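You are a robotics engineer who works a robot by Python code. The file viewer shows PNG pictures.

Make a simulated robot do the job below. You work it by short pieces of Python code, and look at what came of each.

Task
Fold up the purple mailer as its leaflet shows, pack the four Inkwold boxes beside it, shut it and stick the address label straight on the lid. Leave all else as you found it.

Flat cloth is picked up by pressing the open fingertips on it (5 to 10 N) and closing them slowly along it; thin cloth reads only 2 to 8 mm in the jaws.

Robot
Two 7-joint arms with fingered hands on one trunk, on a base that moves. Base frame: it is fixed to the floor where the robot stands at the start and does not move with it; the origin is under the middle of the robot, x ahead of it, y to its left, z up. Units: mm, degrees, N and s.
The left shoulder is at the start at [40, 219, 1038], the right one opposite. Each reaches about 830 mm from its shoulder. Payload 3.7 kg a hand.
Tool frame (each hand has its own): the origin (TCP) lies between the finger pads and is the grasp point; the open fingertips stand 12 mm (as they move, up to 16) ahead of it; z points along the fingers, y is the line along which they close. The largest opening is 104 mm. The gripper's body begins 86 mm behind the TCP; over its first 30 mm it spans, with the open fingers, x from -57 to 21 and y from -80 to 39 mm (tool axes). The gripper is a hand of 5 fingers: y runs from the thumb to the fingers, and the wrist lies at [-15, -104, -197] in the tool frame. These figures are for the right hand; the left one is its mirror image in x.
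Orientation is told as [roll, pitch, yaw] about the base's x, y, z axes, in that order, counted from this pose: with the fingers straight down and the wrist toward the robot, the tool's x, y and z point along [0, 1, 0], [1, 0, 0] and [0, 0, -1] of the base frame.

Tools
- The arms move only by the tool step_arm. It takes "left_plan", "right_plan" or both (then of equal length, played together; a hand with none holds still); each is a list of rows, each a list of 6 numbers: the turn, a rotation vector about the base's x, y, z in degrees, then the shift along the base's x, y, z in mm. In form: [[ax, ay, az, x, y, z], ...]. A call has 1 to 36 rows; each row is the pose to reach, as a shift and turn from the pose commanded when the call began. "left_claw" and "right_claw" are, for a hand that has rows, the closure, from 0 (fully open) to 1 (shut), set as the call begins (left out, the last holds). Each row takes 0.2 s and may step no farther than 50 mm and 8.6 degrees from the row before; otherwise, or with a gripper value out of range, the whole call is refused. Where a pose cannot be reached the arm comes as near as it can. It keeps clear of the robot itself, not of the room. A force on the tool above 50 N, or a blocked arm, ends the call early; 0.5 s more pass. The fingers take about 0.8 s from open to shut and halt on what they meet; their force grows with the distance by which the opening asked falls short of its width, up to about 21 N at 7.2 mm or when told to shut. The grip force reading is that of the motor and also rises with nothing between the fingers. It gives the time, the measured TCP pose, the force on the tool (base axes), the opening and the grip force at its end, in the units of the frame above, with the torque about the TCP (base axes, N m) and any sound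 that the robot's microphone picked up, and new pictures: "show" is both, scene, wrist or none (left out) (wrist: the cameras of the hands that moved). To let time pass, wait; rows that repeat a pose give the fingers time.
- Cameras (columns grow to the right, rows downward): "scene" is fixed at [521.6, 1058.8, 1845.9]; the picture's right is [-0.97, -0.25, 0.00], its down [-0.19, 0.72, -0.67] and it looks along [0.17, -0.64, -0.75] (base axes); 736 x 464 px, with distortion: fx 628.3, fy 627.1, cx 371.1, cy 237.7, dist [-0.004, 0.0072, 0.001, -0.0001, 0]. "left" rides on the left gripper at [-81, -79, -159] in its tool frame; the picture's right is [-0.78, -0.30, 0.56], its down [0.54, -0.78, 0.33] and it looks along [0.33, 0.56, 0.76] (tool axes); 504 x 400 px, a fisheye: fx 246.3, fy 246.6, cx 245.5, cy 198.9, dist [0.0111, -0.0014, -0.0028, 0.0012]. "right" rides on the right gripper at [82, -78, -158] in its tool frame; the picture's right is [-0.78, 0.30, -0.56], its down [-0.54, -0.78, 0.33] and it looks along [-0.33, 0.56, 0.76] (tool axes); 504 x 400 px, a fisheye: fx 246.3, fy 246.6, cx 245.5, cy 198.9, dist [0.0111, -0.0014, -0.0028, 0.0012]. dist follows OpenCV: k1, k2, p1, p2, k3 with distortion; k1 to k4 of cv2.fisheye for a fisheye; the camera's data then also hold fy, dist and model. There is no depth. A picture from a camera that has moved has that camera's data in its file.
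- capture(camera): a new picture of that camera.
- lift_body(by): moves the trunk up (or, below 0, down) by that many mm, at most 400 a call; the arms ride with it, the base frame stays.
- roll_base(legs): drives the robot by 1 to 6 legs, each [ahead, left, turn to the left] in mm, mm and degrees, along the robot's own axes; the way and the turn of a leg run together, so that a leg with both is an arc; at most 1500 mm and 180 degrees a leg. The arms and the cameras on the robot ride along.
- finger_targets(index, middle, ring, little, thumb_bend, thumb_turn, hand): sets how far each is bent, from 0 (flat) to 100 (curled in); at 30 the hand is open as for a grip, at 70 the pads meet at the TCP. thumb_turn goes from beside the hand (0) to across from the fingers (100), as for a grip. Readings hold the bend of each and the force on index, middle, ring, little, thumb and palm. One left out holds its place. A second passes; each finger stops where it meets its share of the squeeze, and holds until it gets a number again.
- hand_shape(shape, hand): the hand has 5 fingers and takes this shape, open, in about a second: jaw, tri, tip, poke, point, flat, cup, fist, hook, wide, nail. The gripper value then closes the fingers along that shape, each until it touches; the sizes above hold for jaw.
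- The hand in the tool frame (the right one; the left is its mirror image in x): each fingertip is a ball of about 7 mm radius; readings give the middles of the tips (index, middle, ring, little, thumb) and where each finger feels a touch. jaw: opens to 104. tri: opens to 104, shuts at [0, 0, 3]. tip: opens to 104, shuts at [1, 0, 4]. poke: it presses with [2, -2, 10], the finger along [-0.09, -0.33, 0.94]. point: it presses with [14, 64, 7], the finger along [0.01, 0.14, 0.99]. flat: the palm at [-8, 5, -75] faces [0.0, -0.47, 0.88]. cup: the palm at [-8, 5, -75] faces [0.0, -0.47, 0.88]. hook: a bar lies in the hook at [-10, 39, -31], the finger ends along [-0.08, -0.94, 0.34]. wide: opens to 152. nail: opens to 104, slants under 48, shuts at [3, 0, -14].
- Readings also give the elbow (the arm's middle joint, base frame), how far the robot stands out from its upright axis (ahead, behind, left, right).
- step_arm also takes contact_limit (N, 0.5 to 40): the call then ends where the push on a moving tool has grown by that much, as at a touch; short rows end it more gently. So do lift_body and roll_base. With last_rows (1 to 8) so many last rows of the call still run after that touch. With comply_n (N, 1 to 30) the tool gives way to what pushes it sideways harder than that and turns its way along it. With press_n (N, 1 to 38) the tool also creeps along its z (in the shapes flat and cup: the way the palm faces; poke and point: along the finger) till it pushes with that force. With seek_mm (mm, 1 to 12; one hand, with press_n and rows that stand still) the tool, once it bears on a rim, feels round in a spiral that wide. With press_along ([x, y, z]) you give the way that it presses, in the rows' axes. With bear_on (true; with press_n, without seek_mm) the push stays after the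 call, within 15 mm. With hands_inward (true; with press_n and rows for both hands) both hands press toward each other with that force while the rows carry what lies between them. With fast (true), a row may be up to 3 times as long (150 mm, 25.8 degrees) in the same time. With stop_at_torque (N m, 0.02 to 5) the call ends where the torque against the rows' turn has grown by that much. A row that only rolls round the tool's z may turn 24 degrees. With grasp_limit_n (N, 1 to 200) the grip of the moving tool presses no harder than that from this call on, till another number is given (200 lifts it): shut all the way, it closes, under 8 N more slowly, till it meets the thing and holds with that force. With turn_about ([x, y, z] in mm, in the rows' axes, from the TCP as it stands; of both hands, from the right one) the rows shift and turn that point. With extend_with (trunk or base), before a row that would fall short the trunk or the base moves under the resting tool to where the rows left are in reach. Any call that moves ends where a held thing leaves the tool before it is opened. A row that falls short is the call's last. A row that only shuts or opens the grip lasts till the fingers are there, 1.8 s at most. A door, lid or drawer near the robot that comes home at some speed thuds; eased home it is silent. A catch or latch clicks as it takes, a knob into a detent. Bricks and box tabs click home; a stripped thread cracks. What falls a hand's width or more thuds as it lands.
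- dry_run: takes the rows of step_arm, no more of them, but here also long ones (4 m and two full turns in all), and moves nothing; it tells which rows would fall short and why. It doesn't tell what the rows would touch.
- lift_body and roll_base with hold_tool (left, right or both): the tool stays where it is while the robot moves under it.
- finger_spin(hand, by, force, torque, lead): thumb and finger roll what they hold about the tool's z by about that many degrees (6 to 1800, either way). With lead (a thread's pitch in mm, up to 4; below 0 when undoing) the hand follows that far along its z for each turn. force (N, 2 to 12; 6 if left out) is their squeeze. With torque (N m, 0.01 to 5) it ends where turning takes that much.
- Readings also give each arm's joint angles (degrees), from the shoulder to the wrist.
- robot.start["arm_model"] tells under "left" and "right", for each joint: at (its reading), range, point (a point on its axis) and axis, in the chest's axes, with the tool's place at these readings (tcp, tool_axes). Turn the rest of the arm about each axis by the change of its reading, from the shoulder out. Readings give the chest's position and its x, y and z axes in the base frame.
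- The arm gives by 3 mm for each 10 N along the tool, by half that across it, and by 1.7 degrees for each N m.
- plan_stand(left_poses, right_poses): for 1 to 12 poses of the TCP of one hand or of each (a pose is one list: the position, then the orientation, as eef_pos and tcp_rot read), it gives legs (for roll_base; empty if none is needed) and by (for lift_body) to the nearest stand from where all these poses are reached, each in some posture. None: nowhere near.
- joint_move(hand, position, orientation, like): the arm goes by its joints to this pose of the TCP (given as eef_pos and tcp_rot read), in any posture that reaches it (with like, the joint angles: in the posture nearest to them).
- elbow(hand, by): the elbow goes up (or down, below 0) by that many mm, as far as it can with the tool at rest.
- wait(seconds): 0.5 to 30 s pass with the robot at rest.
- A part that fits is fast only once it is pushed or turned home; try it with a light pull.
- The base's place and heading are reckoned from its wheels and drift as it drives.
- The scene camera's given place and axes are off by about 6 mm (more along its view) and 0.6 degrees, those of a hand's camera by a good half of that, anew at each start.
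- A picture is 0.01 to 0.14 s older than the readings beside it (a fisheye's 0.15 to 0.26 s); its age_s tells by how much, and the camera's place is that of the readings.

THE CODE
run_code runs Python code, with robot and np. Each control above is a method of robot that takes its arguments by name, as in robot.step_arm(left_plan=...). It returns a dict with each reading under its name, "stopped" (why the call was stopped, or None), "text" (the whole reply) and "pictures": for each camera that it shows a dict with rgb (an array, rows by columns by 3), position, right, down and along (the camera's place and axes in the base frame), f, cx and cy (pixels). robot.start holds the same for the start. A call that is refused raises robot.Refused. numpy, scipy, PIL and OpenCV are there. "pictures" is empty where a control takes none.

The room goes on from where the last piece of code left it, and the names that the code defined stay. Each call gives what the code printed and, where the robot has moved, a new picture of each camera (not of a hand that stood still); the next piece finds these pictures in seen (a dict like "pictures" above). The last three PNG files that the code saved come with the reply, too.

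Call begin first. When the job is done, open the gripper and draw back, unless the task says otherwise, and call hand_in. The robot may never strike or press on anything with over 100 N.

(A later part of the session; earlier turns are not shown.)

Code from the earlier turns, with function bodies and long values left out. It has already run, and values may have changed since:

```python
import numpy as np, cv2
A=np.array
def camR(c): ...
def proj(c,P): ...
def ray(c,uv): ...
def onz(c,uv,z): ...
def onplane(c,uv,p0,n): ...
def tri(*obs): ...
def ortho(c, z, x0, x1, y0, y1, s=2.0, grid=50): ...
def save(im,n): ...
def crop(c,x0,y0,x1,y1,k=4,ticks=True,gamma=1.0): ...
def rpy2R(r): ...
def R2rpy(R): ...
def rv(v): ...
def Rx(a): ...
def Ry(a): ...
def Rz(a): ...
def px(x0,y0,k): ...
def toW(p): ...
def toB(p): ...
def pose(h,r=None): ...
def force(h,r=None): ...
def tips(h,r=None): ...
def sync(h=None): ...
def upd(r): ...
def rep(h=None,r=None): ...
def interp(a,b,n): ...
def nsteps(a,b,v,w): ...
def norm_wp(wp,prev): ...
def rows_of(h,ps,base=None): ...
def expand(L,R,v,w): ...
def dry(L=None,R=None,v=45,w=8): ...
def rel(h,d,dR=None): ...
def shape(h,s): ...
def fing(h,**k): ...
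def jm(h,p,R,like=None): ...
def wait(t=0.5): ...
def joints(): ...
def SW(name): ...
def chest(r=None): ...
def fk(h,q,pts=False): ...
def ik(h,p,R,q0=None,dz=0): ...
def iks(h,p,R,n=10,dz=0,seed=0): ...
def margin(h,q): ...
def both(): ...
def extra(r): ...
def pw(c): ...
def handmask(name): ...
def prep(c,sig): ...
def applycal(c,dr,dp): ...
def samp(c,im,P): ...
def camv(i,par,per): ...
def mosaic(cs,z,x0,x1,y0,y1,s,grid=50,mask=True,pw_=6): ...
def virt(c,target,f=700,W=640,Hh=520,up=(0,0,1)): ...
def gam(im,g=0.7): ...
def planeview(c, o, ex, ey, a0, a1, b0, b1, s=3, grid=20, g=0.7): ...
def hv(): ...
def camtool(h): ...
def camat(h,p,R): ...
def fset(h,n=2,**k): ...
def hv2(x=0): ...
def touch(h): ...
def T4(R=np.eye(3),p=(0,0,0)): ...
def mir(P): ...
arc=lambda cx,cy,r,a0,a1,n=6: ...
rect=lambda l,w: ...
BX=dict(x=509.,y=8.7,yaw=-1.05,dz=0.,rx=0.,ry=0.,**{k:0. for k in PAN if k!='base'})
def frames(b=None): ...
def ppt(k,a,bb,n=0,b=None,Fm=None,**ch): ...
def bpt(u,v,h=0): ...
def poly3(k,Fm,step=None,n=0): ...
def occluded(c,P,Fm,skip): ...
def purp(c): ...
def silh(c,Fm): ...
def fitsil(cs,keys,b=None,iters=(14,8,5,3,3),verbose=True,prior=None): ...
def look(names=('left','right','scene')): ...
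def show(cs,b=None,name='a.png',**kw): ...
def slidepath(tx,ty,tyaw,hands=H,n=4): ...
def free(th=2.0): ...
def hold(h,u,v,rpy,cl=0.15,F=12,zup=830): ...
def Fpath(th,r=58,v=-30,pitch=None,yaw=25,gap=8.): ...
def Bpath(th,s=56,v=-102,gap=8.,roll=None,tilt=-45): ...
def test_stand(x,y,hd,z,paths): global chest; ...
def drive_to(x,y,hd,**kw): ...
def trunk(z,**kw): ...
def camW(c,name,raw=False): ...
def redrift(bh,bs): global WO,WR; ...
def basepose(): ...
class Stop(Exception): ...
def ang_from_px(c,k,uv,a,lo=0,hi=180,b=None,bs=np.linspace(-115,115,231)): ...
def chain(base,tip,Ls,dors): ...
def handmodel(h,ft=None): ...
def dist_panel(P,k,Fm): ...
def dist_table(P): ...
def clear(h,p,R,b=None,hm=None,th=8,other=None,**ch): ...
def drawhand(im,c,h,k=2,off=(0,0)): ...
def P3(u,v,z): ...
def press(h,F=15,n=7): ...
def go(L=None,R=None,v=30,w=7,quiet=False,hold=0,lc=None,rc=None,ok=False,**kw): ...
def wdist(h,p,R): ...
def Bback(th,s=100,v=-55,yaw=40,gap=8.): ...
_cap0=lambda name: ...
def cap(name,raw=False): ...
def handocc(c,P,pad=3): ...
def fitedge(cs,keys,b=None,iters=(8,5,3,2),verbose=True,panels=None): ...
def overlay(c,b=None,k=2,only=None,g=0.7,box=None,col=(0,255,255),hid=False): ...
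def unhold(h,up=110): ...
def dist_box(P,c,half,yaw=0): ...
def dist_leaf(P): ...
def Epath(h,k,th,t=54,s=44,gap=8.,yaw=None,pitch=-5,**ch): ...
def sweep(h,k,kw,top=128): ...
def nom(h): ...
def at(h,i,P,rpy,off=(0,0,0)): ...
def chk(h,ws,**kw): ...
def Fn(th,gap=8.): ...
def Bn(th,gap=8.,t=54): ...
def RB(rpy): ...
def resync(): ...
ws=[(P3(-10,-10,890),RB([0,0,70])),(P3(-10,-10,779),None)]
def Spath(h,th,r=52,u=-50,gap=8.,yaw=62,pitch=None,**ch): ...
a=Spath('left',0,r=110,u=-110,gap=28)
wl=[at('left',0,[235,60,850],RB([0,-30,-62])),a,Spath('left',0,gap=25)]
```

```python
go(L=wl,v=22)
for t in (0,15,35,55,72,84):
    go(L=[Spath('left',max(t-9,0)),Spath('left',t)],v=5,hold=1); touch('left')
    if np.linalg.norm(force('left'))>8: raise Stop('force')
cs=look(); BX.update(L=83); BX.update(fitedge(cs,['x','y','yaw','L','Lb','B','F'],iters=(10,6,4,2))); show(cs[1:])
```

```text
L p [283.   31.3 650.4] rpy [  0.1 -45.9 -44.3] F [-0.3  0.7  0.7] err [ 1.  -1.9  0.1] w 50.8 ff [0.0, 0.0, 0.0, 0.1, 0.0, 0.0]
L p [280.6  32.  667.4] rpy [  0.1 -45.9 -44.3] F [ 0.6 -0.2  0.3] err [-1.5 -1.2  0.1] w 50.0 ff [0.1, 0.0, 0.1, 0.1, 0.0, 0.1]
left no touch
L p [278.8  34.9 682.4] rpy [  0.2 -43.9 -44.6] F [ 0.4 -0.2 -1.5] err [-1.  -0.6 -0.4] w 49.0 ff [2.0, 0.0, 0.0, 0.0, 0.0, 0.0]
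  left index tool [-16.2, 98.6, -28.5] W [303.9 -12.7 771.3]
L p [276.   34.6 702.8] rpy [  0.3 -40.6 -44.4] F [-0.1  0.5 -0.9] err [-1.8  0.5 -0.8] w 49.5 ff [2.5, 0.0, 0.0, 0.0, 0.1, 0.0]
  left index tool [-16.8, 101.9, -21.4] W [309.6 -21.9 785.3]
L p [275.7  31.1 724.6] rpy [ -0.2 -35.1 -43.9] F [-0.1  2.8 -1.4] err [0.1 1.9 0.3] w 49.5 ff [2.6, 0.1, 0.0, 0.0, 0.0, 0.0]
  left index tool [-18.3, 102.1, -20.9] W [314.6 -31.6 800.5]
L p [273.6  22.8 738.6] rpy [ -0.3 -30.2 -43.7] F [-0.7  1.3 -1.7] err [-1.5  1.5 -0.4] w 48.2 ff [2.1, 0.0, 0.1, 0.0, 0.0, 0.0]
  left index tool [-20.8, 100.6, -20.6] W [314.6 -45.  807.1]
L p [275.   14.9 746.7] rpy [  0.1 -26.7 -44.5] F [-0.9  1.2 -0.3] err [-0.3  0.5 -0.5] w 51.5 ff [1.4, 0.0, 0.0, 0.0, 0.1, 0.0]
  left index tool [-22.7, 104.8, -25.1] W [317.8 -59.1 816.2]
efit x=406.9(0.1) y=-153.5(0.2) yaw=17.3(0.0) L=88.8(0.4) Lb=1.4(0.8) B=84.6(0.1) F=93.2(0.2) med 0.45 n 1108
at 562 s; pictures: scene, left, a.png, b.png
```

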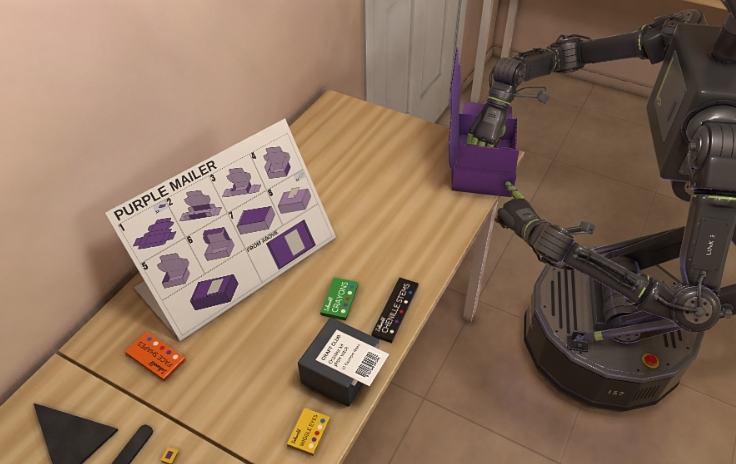

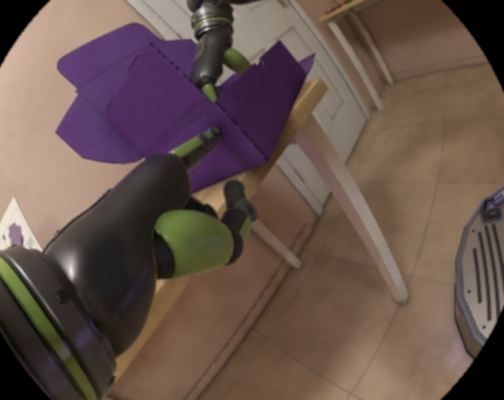

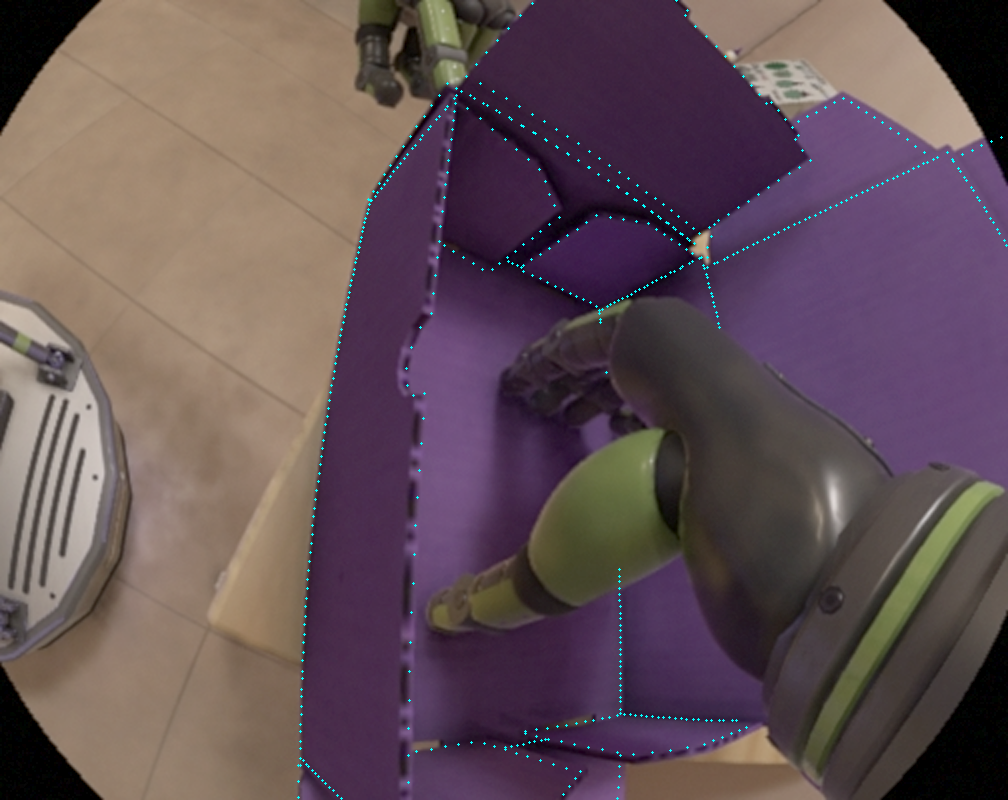

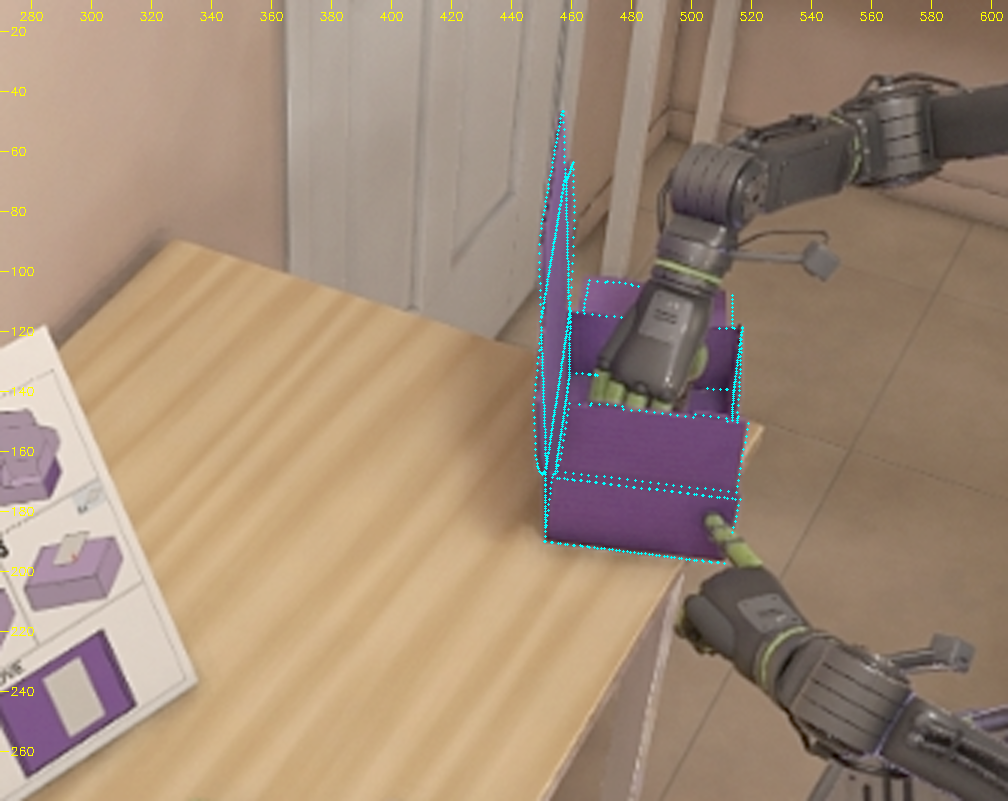

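```python
go(L=[Spath('left',87)],v=2,hold=2); touch('left')
go(L=[Spath('left',t) for t in (75,60,48,40)],v=7,hold=2)
cs=look(); BX.update(L=60,Lb=0); BX.update(fitedge(cs,['x','y','yaw','L','B','F'],iters=(16,10,6,4,2)))
wl=[Spath('left',40,gap=40,r=60,u=-110),at('left',0,bpt(-130,200,170),RB([0,-15,-62])),(P3(-30,200,950),RB([0,0,-70]))]
chk('left',wl,other=True); go(L=wl,v=25)
unhold('right',130); go(R=[(P3(-20,-250,900),RB([0,0,75]))],v=30)
shape('left','jaw'); shape('right','point'); fset('right',index=0); nom('right')
ws=[(P3(-10,10,950),RB([0,0,-70])),(P3(-10,10,779),None)]
chk('left',ws,other=True)
a=Spath('right',0,r=190,u=0,gap=35,yaw=80)
wr=[(a[0]+[0,0,130],a[1]),a,Spath('right',0,u=0,gap=32,yaw=80)]
chk('right',wr)
dry(R=wr+[Spath('right',t,u=0,yaw=80) for t in (0,20,45,70,90)])
```

```text
L p [275.7  15.1 748.8] rpy [ -0.2 -25.9 -44.2] F [ 0.9  2.2 -0.6] err [-0.   1.5 -0.1] w 46.3 ff [1.5, 0.0, 0.0, 0.1, 0.0, 0.0]
  left index tool [-22.6, 99.1, -19.2] W [317.8 -57.3 809.4]
L p [276.7  36.1 709.6] rpy [  0.2 -39.3 -44.9] F [-0.5 -0.3 -0.2] err [-0.8  1.5  0.5] w 53.7 ff [0.1, 0.0, 0.1, 0.0, 0.0, 0.0]
efit x=407.0(0.1) y=-153.7(0.2) yaw=17.3(0.0) L=55.7(0.1) B=84.7(0.1) F=93.1(0.2) med 0.46 n 1136
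left clear: {}
   wrist dist 298 425
L p [319.1  28.3 948.7] rpy [ -0.1   0.1 -52.6] F [-0.2  0.1 -0.2] err [ 0.3 -0.  -1.3] w 53.6 ff [0.0, 0.0, 0.1, 0.0, 0.0, 0.0]
  >> stopped in row 2 (right hand): the held thing left the tool; the commanded pose is now the measured one
R p [ 402.3 -165.5  776.3] rpy [-0.2  0.  87.7] F [ 0.4  0.3 -0.1] err [0. 0. 0.] w 86.5 ff [0.0, 0.1, 0.1, 0.0, 0.0, 0.0]
R p [ 462.2 -399.4  902.2] rpy [ 0.3 -0.2 92.1] F [-1.   0.7  0.6] err [-0.3 -1.1  2.2] w 85.9 ff [0.0, 0.1, 0.0, 0.0, 0.0, 0.0]
right tips [[12.1, 96.4, -24.7], [-9.8, -8.8, -56.7], [-24.7, -9.1, -62.7], [-37.6, -9.4, -67.2], [18.0, 30.2, -27.0]]
left clear: {'base~middle3': 5.0, 'base~index3': 6.0}
   wrist dist 406 434
right clear: {}
   wrist dist 442 655
Traceback (most recent call last):
  File "code79", line 13, in <module>
    chk('right',wr)
    ~~~^^^^^^^^^^^^
  File "code67", line 5, in chk
    if min(d)<236 or max(d)>598: raise Stop('reach')
                                 ^^^^^^^^^^^^^^^^^^^
Stop: reach
at 580 s; pictures: scene, right, left
```

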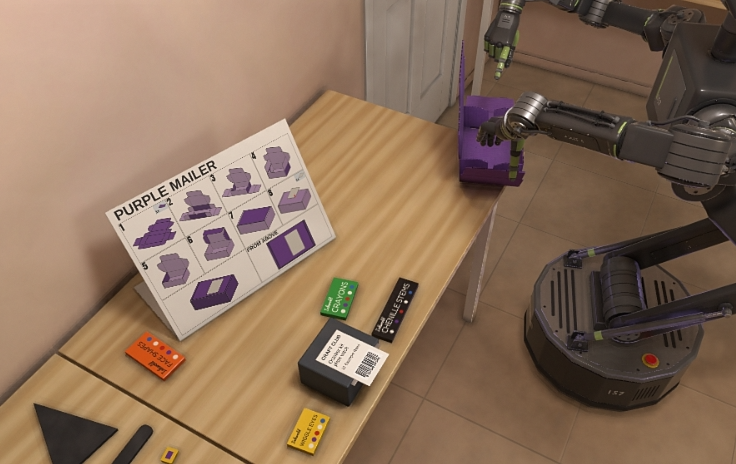

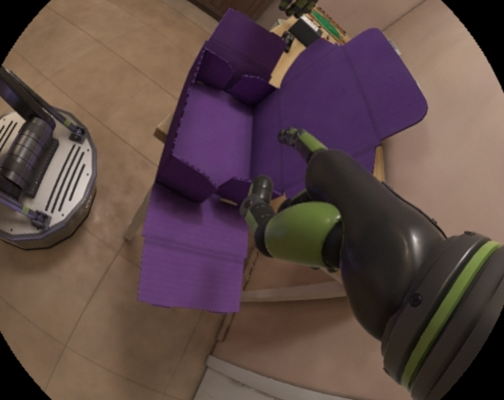

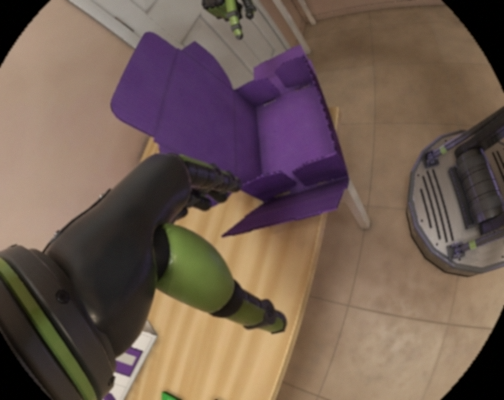

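```python
cs=look(); b=fitsil(cs,['x','y','yaw'],dict(BX,x=395,y=-170),iters=(30,25,20,14,8,5,3))
BX.update(fitedge(cs,['x','y','yaw','L','R','B','F','FR','BR','FL','BL'],b,iters=(10,6,4,2))); show(cs)
print([bpt(u,v) for u,v in[(-75,116),(-75,-116),(75,-116),(75,116)]])
```

```text
fit x=408.7(0.2) y=-195.0(0.2) yaw=19.5(0.1) med 0.74 n 1009
efit x=408.6(0.1) y=-194.2(0.2) yaw=19.5(0.0) L=54.7(0.1) R=-0.5(0.2) B=85.3(0.1) F=89.3(0.2) FR=78.2(0.6) BR=94.4(0.6) FL=93.3(0.6) BL=94.9(0.6) med 0.44 n 1607
[array([ 299.2, -109.8,  761.7]), array([ 376.6, -328.6,  761.7]), array([ 518. , -278.6,  761.7]), array([440.7, -59.8, 761.7])]
at 582 s; pictures: a.png, b.png, c.png
```

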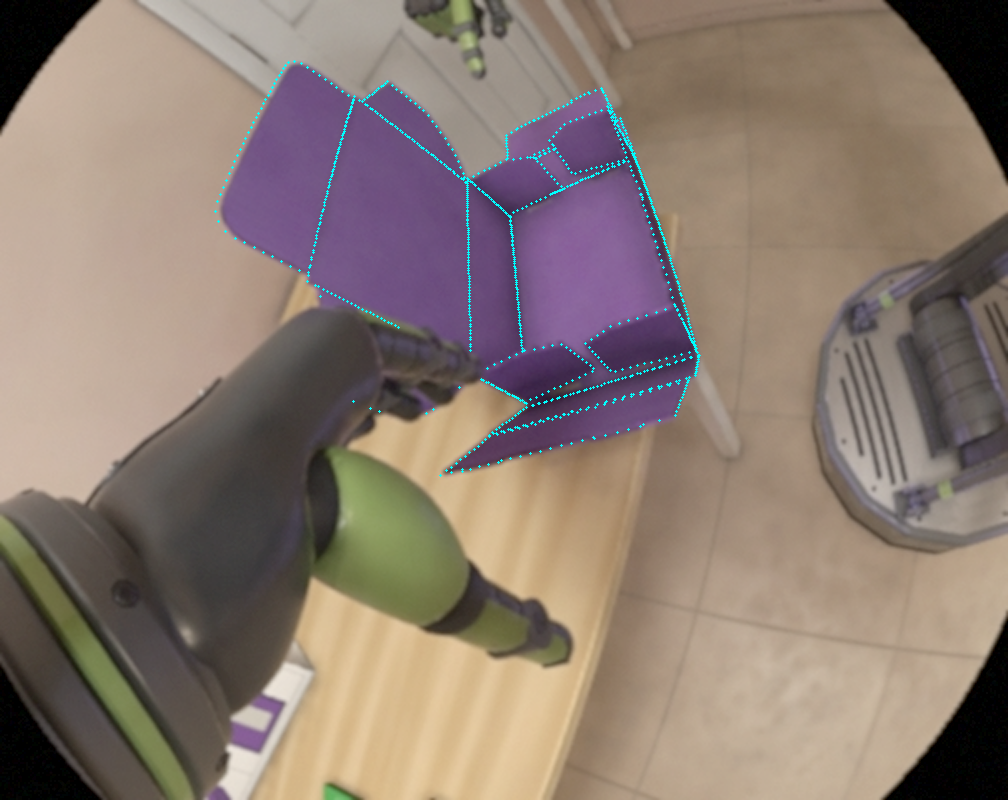

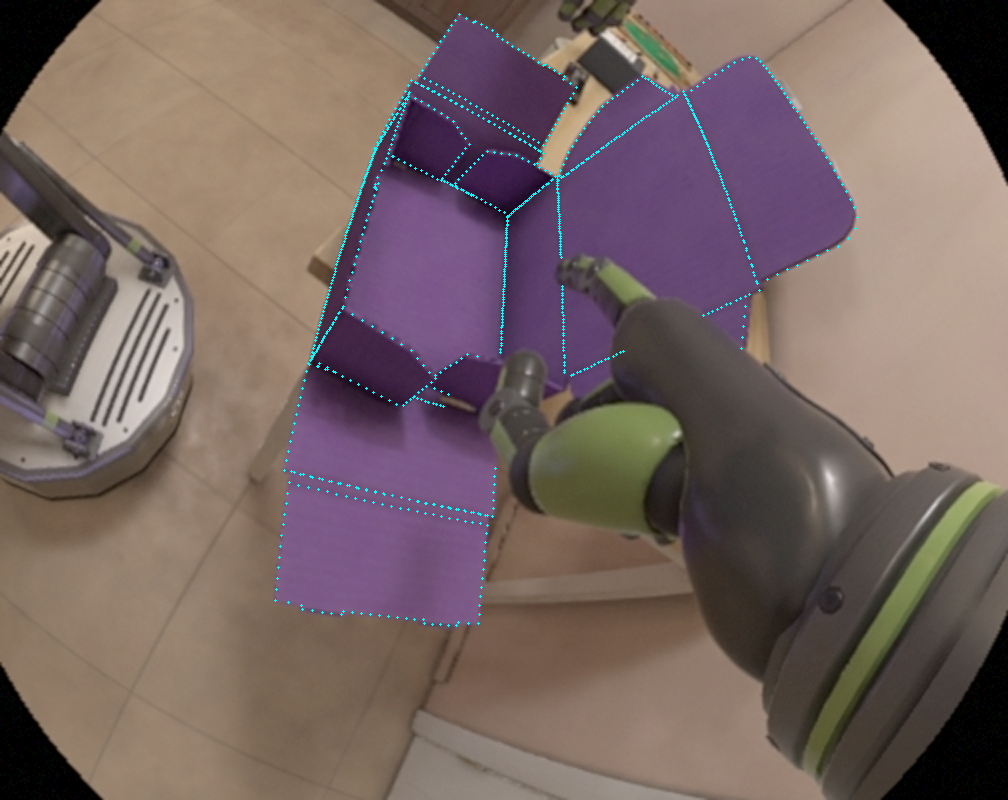

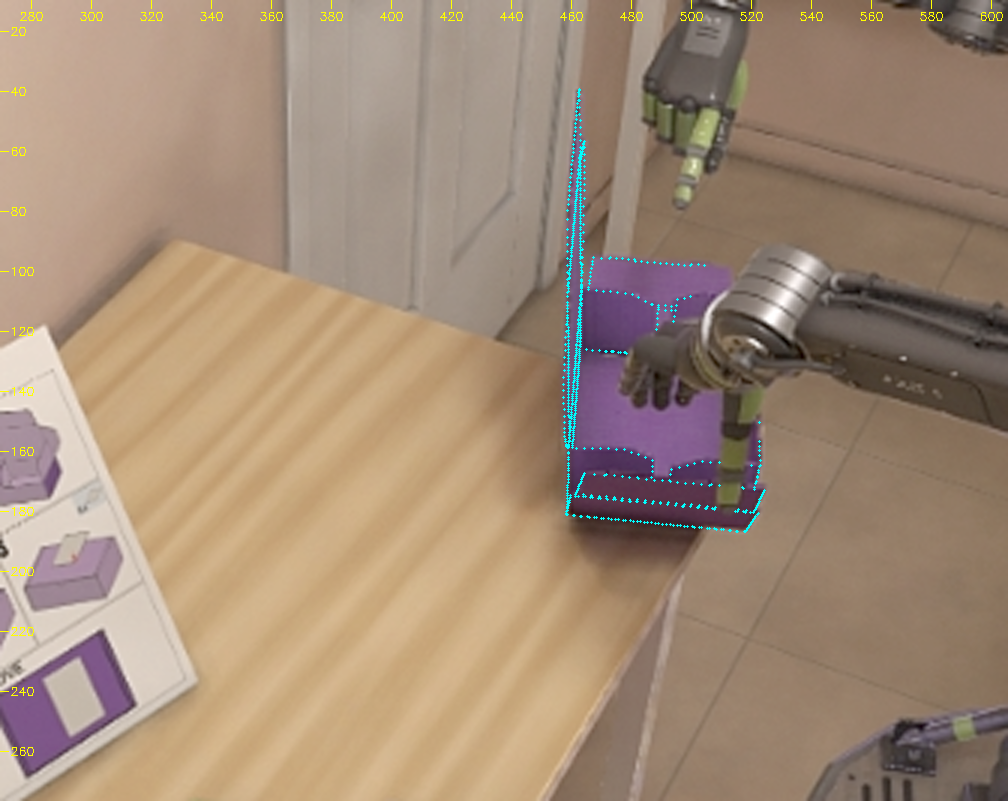

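```python
_go2=go
def go(L=None,R=None,ok=False,**kw):
    r=_go2(L=L,R=R,ok=ok,**kw)
    if r['stopped'] and 'held thing left' in r['stopped'] and not ok: raise Stop(r['stopped'])
    return r
def unhold(h,up=130):
    K=h[0].upper(); p0=pose(h)[0]
    for dz,v in ((12,5),(up,25)):
        for i in range(5):
            r=go(**{K:[(p0+[0,0,dz],None)]},v=v,quiet=True,ok=True); free()
            if not r['stopped'] and abs(pose(h)[0][2]-p0[2]-dz)<8: break
            if r['stopped'] and 'held thing left' not in r['stopped']: raise Stop(r['stopped'])
    if pose(h)[0][2]<p0[2]+up-10: raise Stop('not up')
pg=ppt('F',42,-15); Rg=RB([0,0,0])
ws=[(pg+[0,0,140],Rg),(pg+[0,0,50],Rg),(pg,Rg)]
go(L=[rel('left',[0,0,0])],lc=0.45,hold=3,quiet=True)
chk('left',ws,other=True)
c0=A([BX['x'],BX['y'],0]); tgt=A([470,-75,0]); path=[]
for f in (0.33,0.66,1):
    dR=Rz(-BX['yaw']*f); path.append((c0+(tgt-c0)*f+dR@(pg-c0),dR@Rg))
dry(L=ws+path); print([round(wdist('left',*w_)) for w_ in path])
```

```text
left clear: {}
   wrist dist 320 390
left hand would fall short: row 7, 8, 9, 10, 11, 12, 13, 14, 15, 16, 17, 18, 19 (row 7: joint 1, 2 at its end (1 is at the shoulder); short by 20.0 mm and 6.0 degrees; another posture of the arm reaches the last pose; with extend_with the robot looks for a place from which the rows are in reach)
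left fingertips at the last pose, as now bent (base frame): [[597.0, -161.0, 802.0], [602.0, -145.0, 802.0], [606.0, -129.0, 806.0], [610.0, -115.0, 818.0], [529.0, -140.0, 802.0]]
[345, 353, 375]
at 586 s; pictures: scene, left
```

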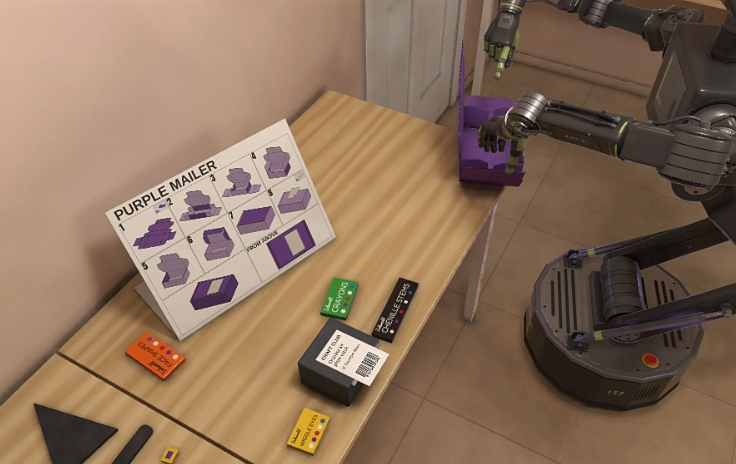

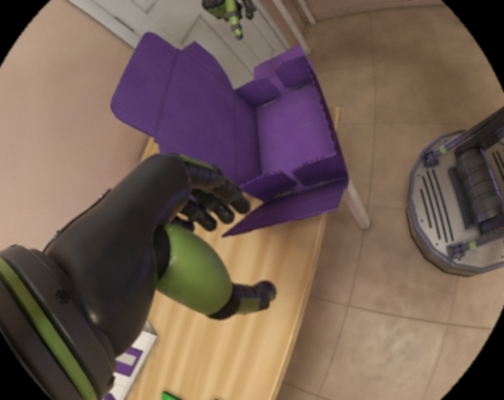

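```python
joints()
for q in iks('left',pg,Rg,14):
    qq=q; mg=margin('left',q)
    for p,R in path: qq,e=ik('left',p,R,qq); mg=min(mg,margin('left',qq))
    print(q.round(),round(mg),fk('left',q,True)[2][3])
```

```text
left [-39.4, 129.7, 39.0, 104.5, 144.1, -47.0, -46.3] elbow [  -9.9  199.4 1209.6]
right [59.5, 56.4, -38.6, 97.1, 100.8, -88.3, -39.4] elbow [ 286.1 -683.9  973. ]
chest [ -52.3 -291.7 1054.9]
[  20.  -16.  -42.  118.  -26. -114.   30.] 1 [  63.2 -130.7  778.4]
[ 102.    8. -112.  118. -123.   83.  -61.] 25 [ 209.7   43.6 1115.8]
[  92.   11. -103.  118.   52.  -91.  113.] 24 [ 208.8   60.  1064.5]
[  19.  -17.  -41.  118.  152.  113. -152.] 1 [  58.6 -140.   778.1]
at 586 s; pictures: none, as the robot has not moved
```

```python
go(L=[rel('left',[0,0,50]),([330,170,1020],[0,0,-30])],v=30)
jm('left',[380,130,1000],[0,0,-5],like=[90,30,-75,110,75,-95,70]); joints()
ws=[(pg+[0,40,190],Rg),(pg+[0,0,140],Rg),(pg+[0,0,50],Rg),(pg,Rg)]
chk('left',ws,other=True); dry(L=ws+path)
```

```text
L p [ 330.7  169.2 1021.2] rpy [  0.   -0.4 -30. ] F [-0.3  0.8 -0.7] err [ 0.7 -0.8  1.2] w 56.8 ff [0.0, 0.1, 0.1, 0.0, 0.1, 0.1]
L p [378.4 129.7 998.6] rpy [ 0.   0.3 -5. ] F [ 0.1 -0.1  0. ] err [-1.6 -0.3 -1.4] w 56.8 ff [0.0, 0.0, 0.1, 0.1, 0.1, 0.1]
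left [89.2, 56.3, -62.4, 94.5, 82.0, -81.2, 14.6] elbow [  25.5  229.1 1067.3]
right [60.2, 57.2, -40.4, 97.2, 101.6, -87.1, -39.7] elbow [ 281.2 -688.1  978.6]
chest [ -51.6 -291.6 1056.8]
left clear: {}
   wrist dist 345 430
every row is in reach
left fingertips at the last pose, as now bent (base frame): [[601.0, -161.0, 801.0], [605.0, -144.0, 801.0], [609.0, -128.0, 805.0], [613.0, -115.0, 817.0], [532.0, -139.0, 802.0]]
at 593 s; pictures: scene, left
```

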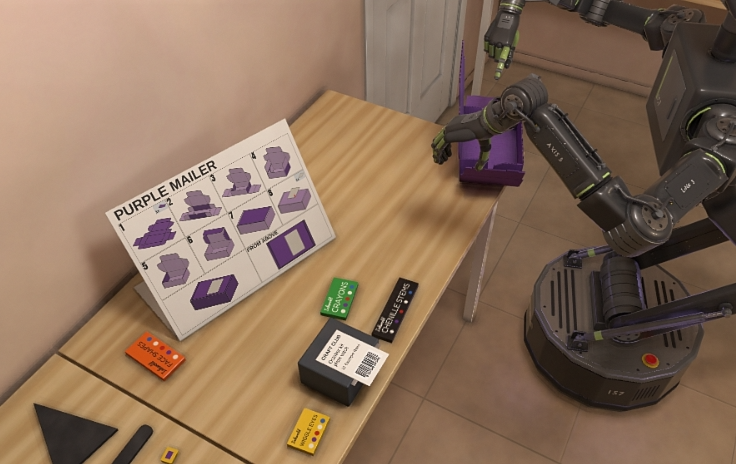

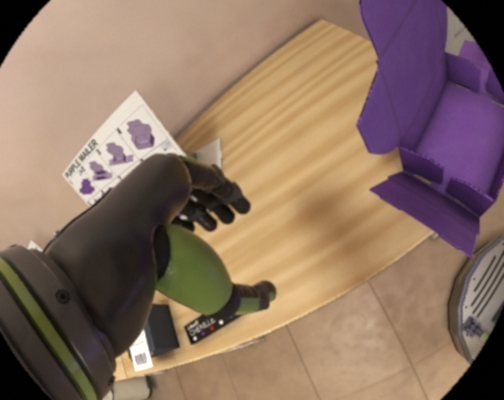

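```python
go(L=ws[:3],v=25); go(L=ws[3:],v=10,contact_limit=3)
go(L=[rel('left',[0,0,0])],lc=0.8,hold=3,quiet=True)
r=go(L=[rel('left',[0,0,0])],lc=1.0,hold=5,grasp_limit_n=8); touch('left'); print(r['left_fingertips'])
cs=look(); BX.update(fitedge(cs,['x','y','yaw','F','B']))
```

```text
L p [ 335.3 -206.   854.2] rpy [ 0.2 -0.4 19.4] F [ 0.5  1.1 -0.2] err [ 2.6 -0.9  0.5] w 56.8 ff [0.0, 0.0, 0.0, 0.0, 0.0, 0.0]
L p [ 334.2 -206.4  805.7] rpy [ 0.2 -0.4 19.4] F [-0.3  0.2  0. ] err [ 1.5 -1.3  2. ] w 56.8 ff [0.0, 0.0, 0.0, 0.0, 0.0, 0.0]
L p [ 334.2 -206.4  805.9] rpy [ 0.2 -0.4 19.4] F [-0.1  0.5  0.3] err [ 1.5 -1.3  2.2] w 0.7 ff [3.6, 1.3, 1.3, 0.0, 6.3, 0.1]
  left index tool [-5.8, 2.0, 4.2] W [ 338.  -211.2  801.7]
  left middle tool [10.8, -0.3, 4.2] W [ 330.3 -196.3  801.7]
  left ring tool [28.0, -1.1, 1.8] W [ 323.8 -180.4  804.2]
  left thumb tool [0.6, -2.4, 2.7] W [ 331.7 -206.6  803.2]
[[-5.9, 6.9, 3.8], [10.3, 6.6, 3.2], [28.2, 4.8, 0.7], [44.1, 4.2, -12.2], [0.1, -8.1, 2.8]]
efit x=408.2(0.2) y=-189.3(0.2) yaw=22.3(0.1) F=90.3(0.2) B=84.1(0.1) med 0.42 n 1102
at 604 s; pictures: scene, left
```

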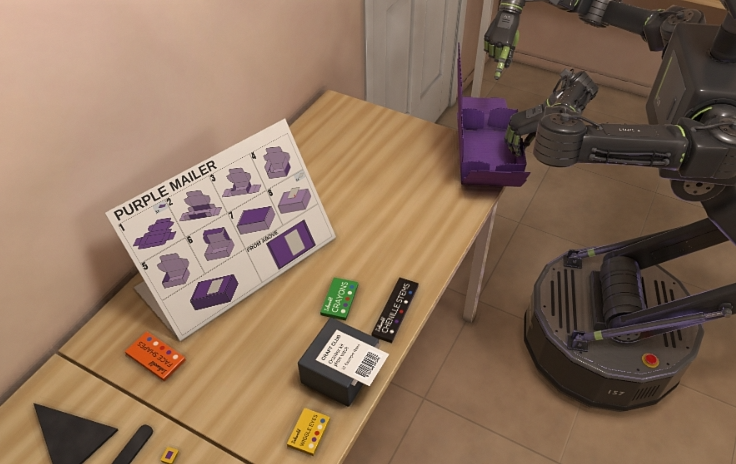

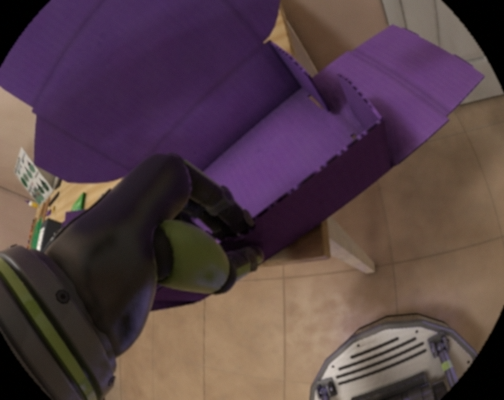

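```python
sp=slidepath(470,-75,-0.7,hands=('left',),n=4)
go(L=sp['L'][:2],v=7); 
cs=look(); BX.update(x=(BX['x']+470)/2,y=(BX['y']-75)/2,yaw=(BX['yaw']-.7)/2); BX.update(fitedge(cs,['x','y','yaw','F','B'],iters=(12,8,5,3)))
go(**slidepath(470,-75,-0.7,hands=('left',),n=2),v=7)
cs=look(); BX.update(x=470,y=-75,yaw=-.7); BX.update(fitedge(cs,['x','y','yaw','F','B','L','R','FR'],iters=(12,8,5,3))); show(cs[2:])
```

```text
L p [ 364.6 -130.8  805. ] rpy [-0.1  0.   8.3] F [-0.2 -0.4  1.2] err [2.7 1.8 1.3] w 0.2 ff [3.7, 1.4, 1.3, 0.2, 6.4, 0.0]
efit x=435.7(0.1) y=-128.7(0.2) yaw=13.8(0.0) F=93.0(0.2) B=85.1(0.1) med 0.54 n 1299
L p [397.6 -59.9 805.6] rpy [-0.  -0.2 -6.3] F [ 0.2 -0.1  1. ] err [-0.   0.4  1.9] w 0.2 ff [3.9, 1.4, 1.2, 0.0, 6.3, 0.0]
efit x=470.1(0.1) y=-74.5(0.1) yaw=-1.6(0.0) F=92.5(0.2) B=85.6(0.1) L=53.1(0.2) R=-0.3(0.1) FR=81.0(0.3) med 0.47 n 1381
at 610 s; pictures: scene, left, a.png
```

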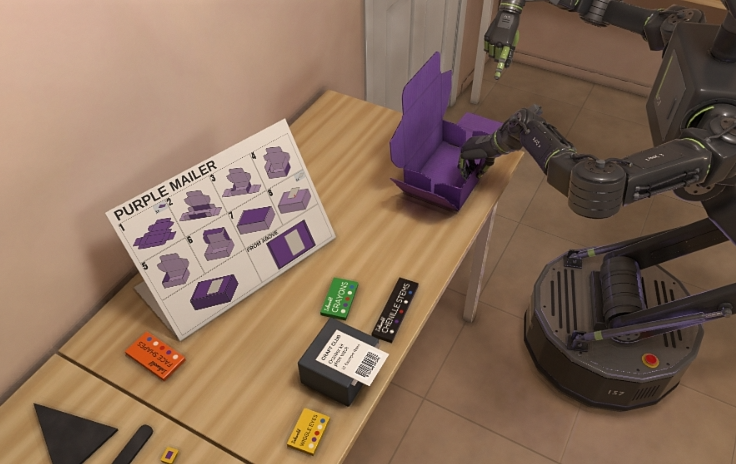

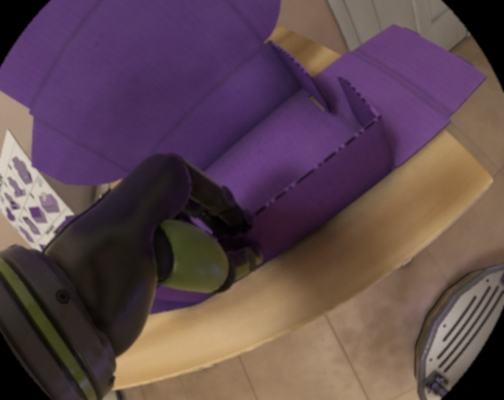

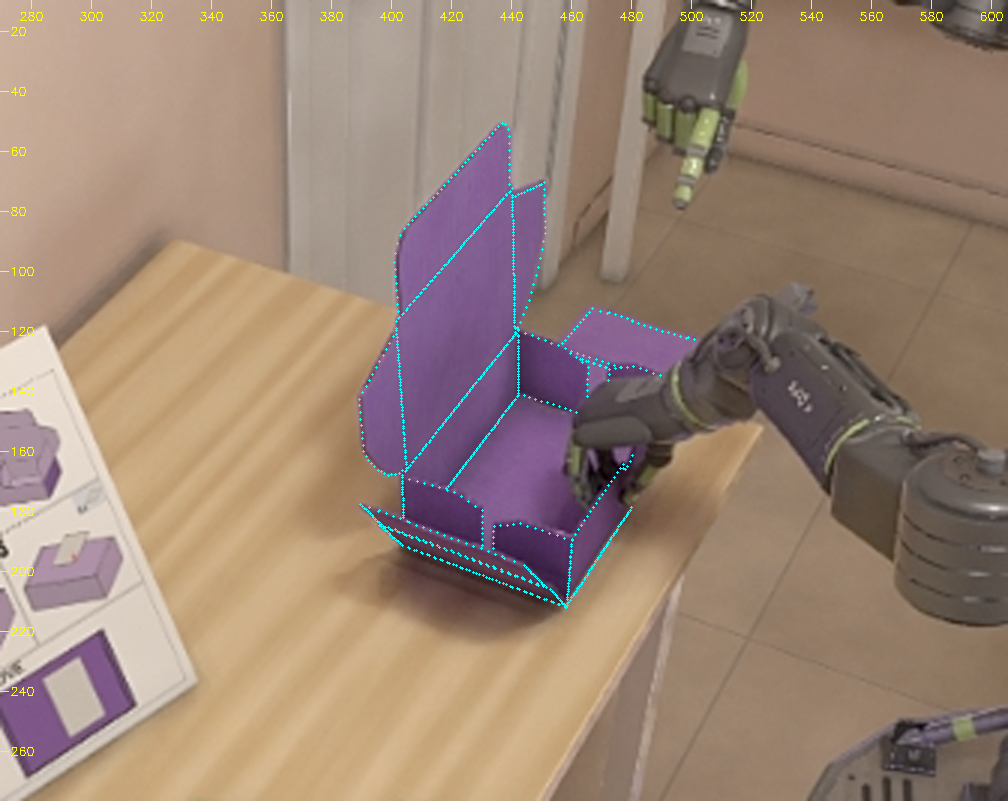

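```python
go(L=[rel('left',[0,0,0])],lc=0.55,hold=4,ok=True,grasp_limit_n=200)
unhold('left',130)
go(L=[([390,40,950],[0,0,-45])],R=[([420,-400,930],[0,-5,70])],v=30)
drive_to(5,-75,-1,hold_tool='both'); rep(); joints()
cs=resync()
```

```text
L p [399.1 -60.2 803.9] rpy [-0.  -0.2 -6.3] F [0.3 0.1 0. ] err [1.5 0.2 0.2] w 46.4 ff [0.0, 0.1, 0.0, 0.0, 0.1, 0.0]
L p [393.1  40.2 950.8] rpy [ -0.1  -0.1 -45.4] F [ 0.8 -0.1 -0.4] err [3.1 0.2 0.8] w 46.4 ff [0.0, 0.0, 0.1, 0.0, 0.0, 0.0]
R p [ 420.4 -399.4  929.1] rpy [-0.2 -5.1 69.9] F [-0.1 -0.   0.3] err [ 0.4  0.6 -0.9] w 50.6 ff [0.1, 0.1, 0.0, 0.0, 0.0, 0.1]
base [  9.3 -76.2  -0.8]
L p [395.3  37.7 950.8] rpy [  0.2  -0.1 -45.8] F [ 0.5 -0.5  1.3] err [0. 0. 0.] w 46.4 ff [0.1, 0.1, 0.1, 0.0, 0.0, 0.1]
R p [ 418.6 -402.8  929.9] rpy [-0.2 -4.7 69.4] F [ 0.6 -0.5  1.3] err [0. 0. 0.] w 50.6 ff [0.1, 0.1, 0.0, 0.0, 0.1, 0.0]
left [115.3, 56.9, -98.1, 129.8, 89.9, -58.8, 32.3] elbow [ 227.6  399.5 1133.3]
right [55.2, 75.2, -36.5, 101.5, 115.6, -81.5, -45.5] elbow [ 124.3 -598.  1017. ]
chest [   9.4  -73.8 1056.6]
efit x=471.3(0.3) y=-77.0(0.4) yaw=-1.5(0.1) med 0.28 n 422
efit x=473.0(0.1) y=-73.9(0.2) yaw=-1.6(0.0) med 0.49 n 1165
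drift [-1.7 -3.1  0. ] 0.06
at 624 s; pictures: scene, right, left
```

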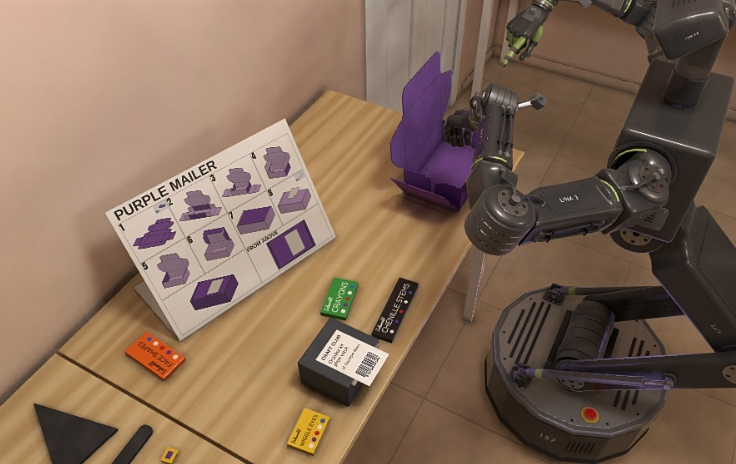

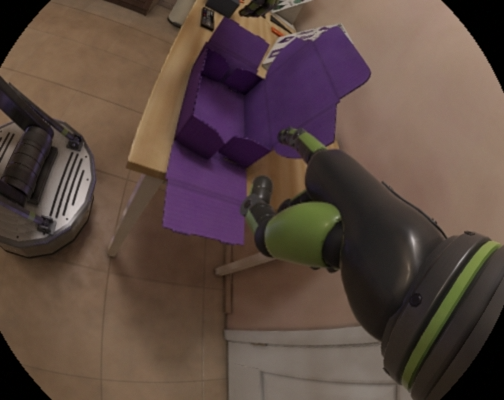

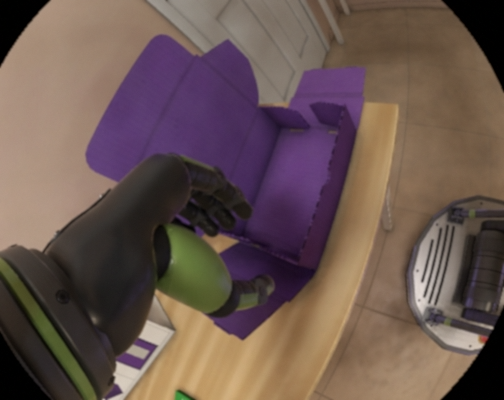

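```python
ws=[(P3(-8,50,930),RB([0,0,-75])),(P3(-8,50,779),None)]
go(L=[rel('left',[0,0,0])],lc=0.35,hold=3,quiet=True)
chk('left',ws,other=True); go(L=ws,v=25); press('left',18)
cs=look(); BX.update(fitedge(cs,['x','y','yaw','F','B','FR','BR','R']))
kw=dict(s=26,F=91,B=85)
wr=[at('right',0,bpt(-10,-190,90),[0,-5,75]),Epath('right','FR',60,**kw)]
chk('right',wr,other=True); go(R=wr,v=25)
go(R=[Epath('right','FR',t,**kw) for t in (75,90,100,108)],v=5,hold=1)
go(R=[Epath('right','FR',t,**kw) for t in (90,70,60)],v=6,hold=1)
cs=look(); BX.update(FR=93); BX.update(fitedge(cs,['x','y','yaw','F','B','FR','BR','R'])); show(cs[:1])
```

```text
left clear: {'base~index3': 5.0, 'base~thumb3': 6.0}
   wrist dist 318 418
L p [466.5 -25.7 780.4] rpy [ -0.3  -0.1 -76.3] F [-0.8 -0.4  0.5] err [1.9 1.1 1.4] w 66.1 ff [0.0, 0.0, 0.0, 0.0, 0.1, 0.1]
L p [465.1 -28.2 773.7] rpy [  0.3  -0.3 -76.4] F [-2.   1.7 17.6] err [0. 0. 0.] w 67.4 ff [0.5, 7.1, 0.1, 0.0, 9.8, 0.0]
  left index tool [-9.5, 44.0, 10.6] W [466.3 -73.2 763.3]
  left middle tool [8.3, 39.0, 10.5] W [482.4 -64.2 763.4]
  left thumb tool [-3.7, -47.4, 11.3] W [450.5  17.  762.1]
efit x=470.8(0.1) y=-77.4(0.1) yaw=-1.4(0.0) F=91.9(0.1) B=85.7(0.1) FR=80.5(0.4) BR=93.5(0.6) R=0.3(0.2) med 0.44 n 1291
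right clear: {}
   wrist dist 385 430
R p [ 413.5 -316.4  753.6] rpy [-0.2 -5.1 68.9] F [ 0.7  0.7 -0.3] err [ 0.9 -0.6 -0.3] w 50.6 ff [0.1, 0.1, 0.0, 0.0, 0.0, 0.0]
R p [ 447.9 -275.9  753.5] rpy [-0.2 -5.  83.3] F [0.4 0.1 0.2] err [-1.   0.1 -0.2] w 52.8 ff [0.4, 0.1, 0.0, 0.0, 0.0, 0.0]
R p [ 411.9 -314.8  754.4] rpy [-0.4 -5.3 68.8] F [-0.8  0.3  0.5] err [-0.6  1.   0.5] w 51.5 ff [0.0, 0.0, 0.0, 0.0, 0.1, 0.1]
efit x=471.2(0.1) y=-77.2(0.1) yaw=-1.4(0.0) F=90.2(0.1) B=85.7(0.1) FR=90.7(0.7) BR=94.0(0.5) R=0.2(0.1) med 0.43 n 1064
at 640 s; pictures: scene, right, left, a.png
```

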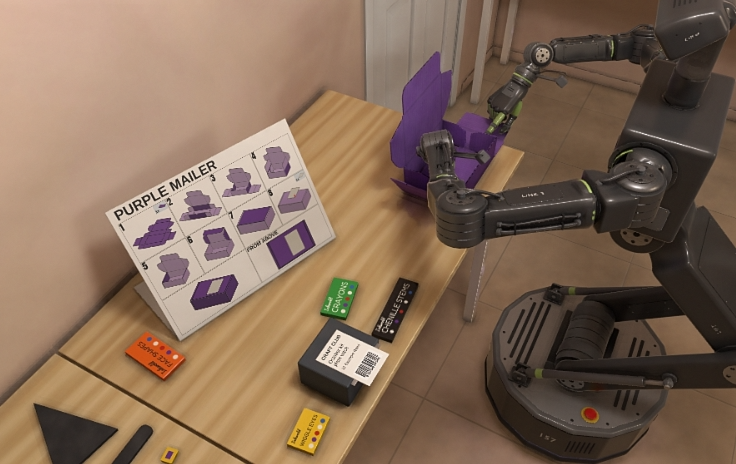

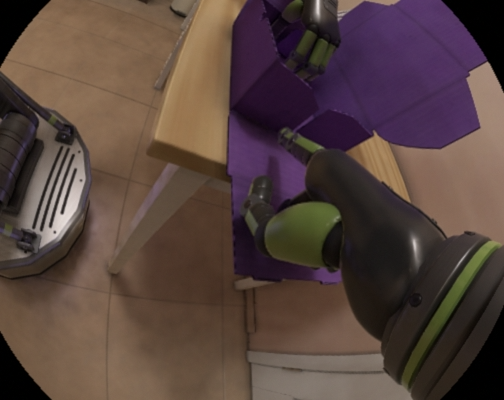

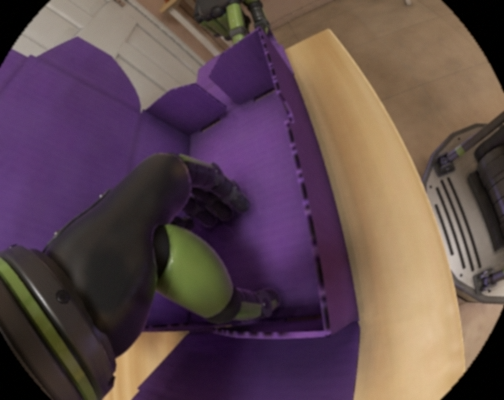

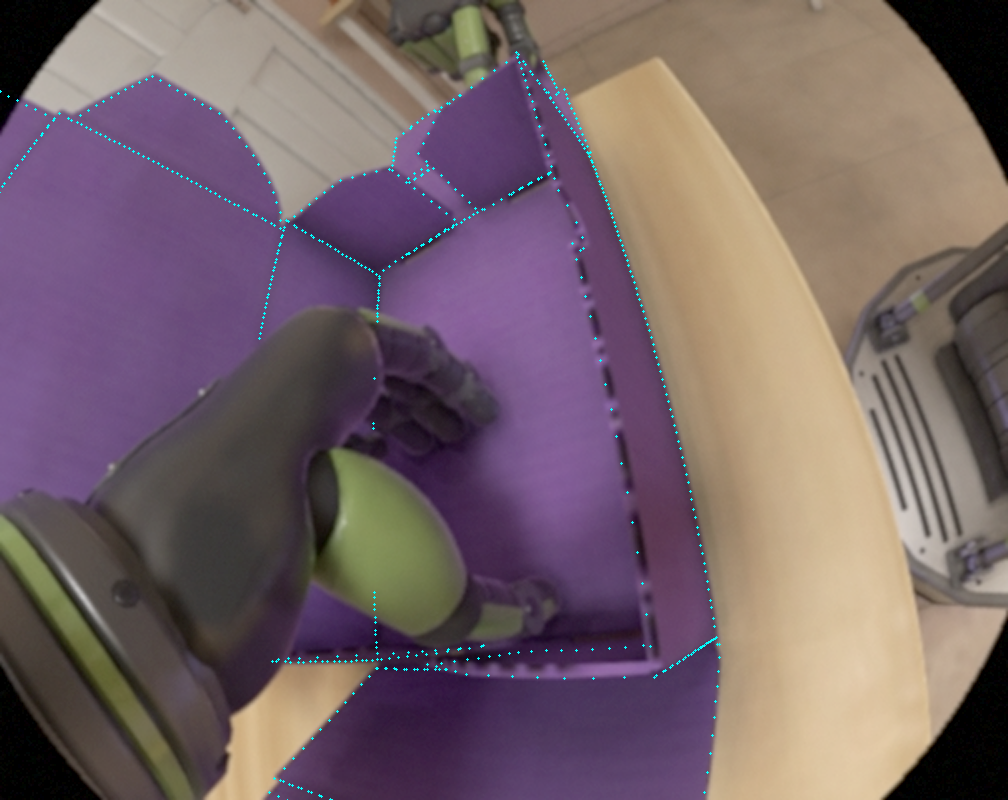

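```python
def Rp(th,r,gap=8.): return Spath('right',th,r=r,u=-5,gap=gap,yaw=78)
a=Rp(0,185,35)
wr=[rel('right',[0,-60,50]),(a[0]+[0,0,120],a[1]),a,Rp(0,92,28)]
chk('right',wr,other=True); dry(R=wr+[Rp(0,92),Rp(25,92),Rp(50,60),Rp(88,55)])
for t,r_ in ((0,92),(25,90),(45,62),(70,55),(88,55)): print(t,clear('right',*Rp(t,r_),R=t) if False else clear('right',*Rp(t,r_),b=dict(BX,R=t)))
```

```text
right clear: {}
   wrist dist 386 623
Traceback (most recent call last):
  File "code88", line 5, in <module>
    chk('right',wr,other=True); dry(R=wr+[Rp(0,92),Rp(25,92),Rp(50,60),Rp(88,55)])
    ~~~^^^^^^^^^^^^^^^^^^^^^^^
  File "code67", line 5, in chk
    if min(d)<236 or max(d)>598: raise Stop('reach')
                                 ^^^^^^^^^^^^^^^^^^^
Stop: reach
at 640 s; pictures: none, as the robot has not moved
```

```python
def Rp(th,r,gap=8.,u=-20): return Spath('right',th,r=r,u=u,gap=gap,yaw=66)
a=Rp(0,125,32,u=-105)
wr=[rel('right',[0,-60,50]),(a[0]+[0,0,120],a[1]),a,Rp(0,115,30,u=-40),Rp(0,97,26)]
chk('right',wr,other=True); dry(R=wr+[Rp(0,97),Rp(25,92),Rp(50,60),Rp(88,55)])
for t,r_ in ((0,97),(25,92),(45,65),(70,55),(88,55)): print(t,clear('right',*Rp(t,r_),b=dict(BX,R=t)))
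```

```text
right clear: {}
   wrist dist 386 526
every row is in reach
right fingertips at the last pose, as now bent (base frame): [[588.0, -294.0, 817.0], [538.0, -393.0, 801.0], [547.0, -406.0, 805.0], [555.0, -415.0, 809.0], [546.0, -338.0, 790.0]]
0 Ri~index3:-2 Ri~index2:-2 Ri~index1:-1
25 Rb~index3:6 Ri~index3:-1 Ri~index2:4
45 R~index3:-1 Rb~index3:2 Rb~index2:7 Ri~index3:6 Ri~index2:7
70 R~index3:-0
88 FR~index3:5 R~index3:-0
at 640 s; pictures: scene
```

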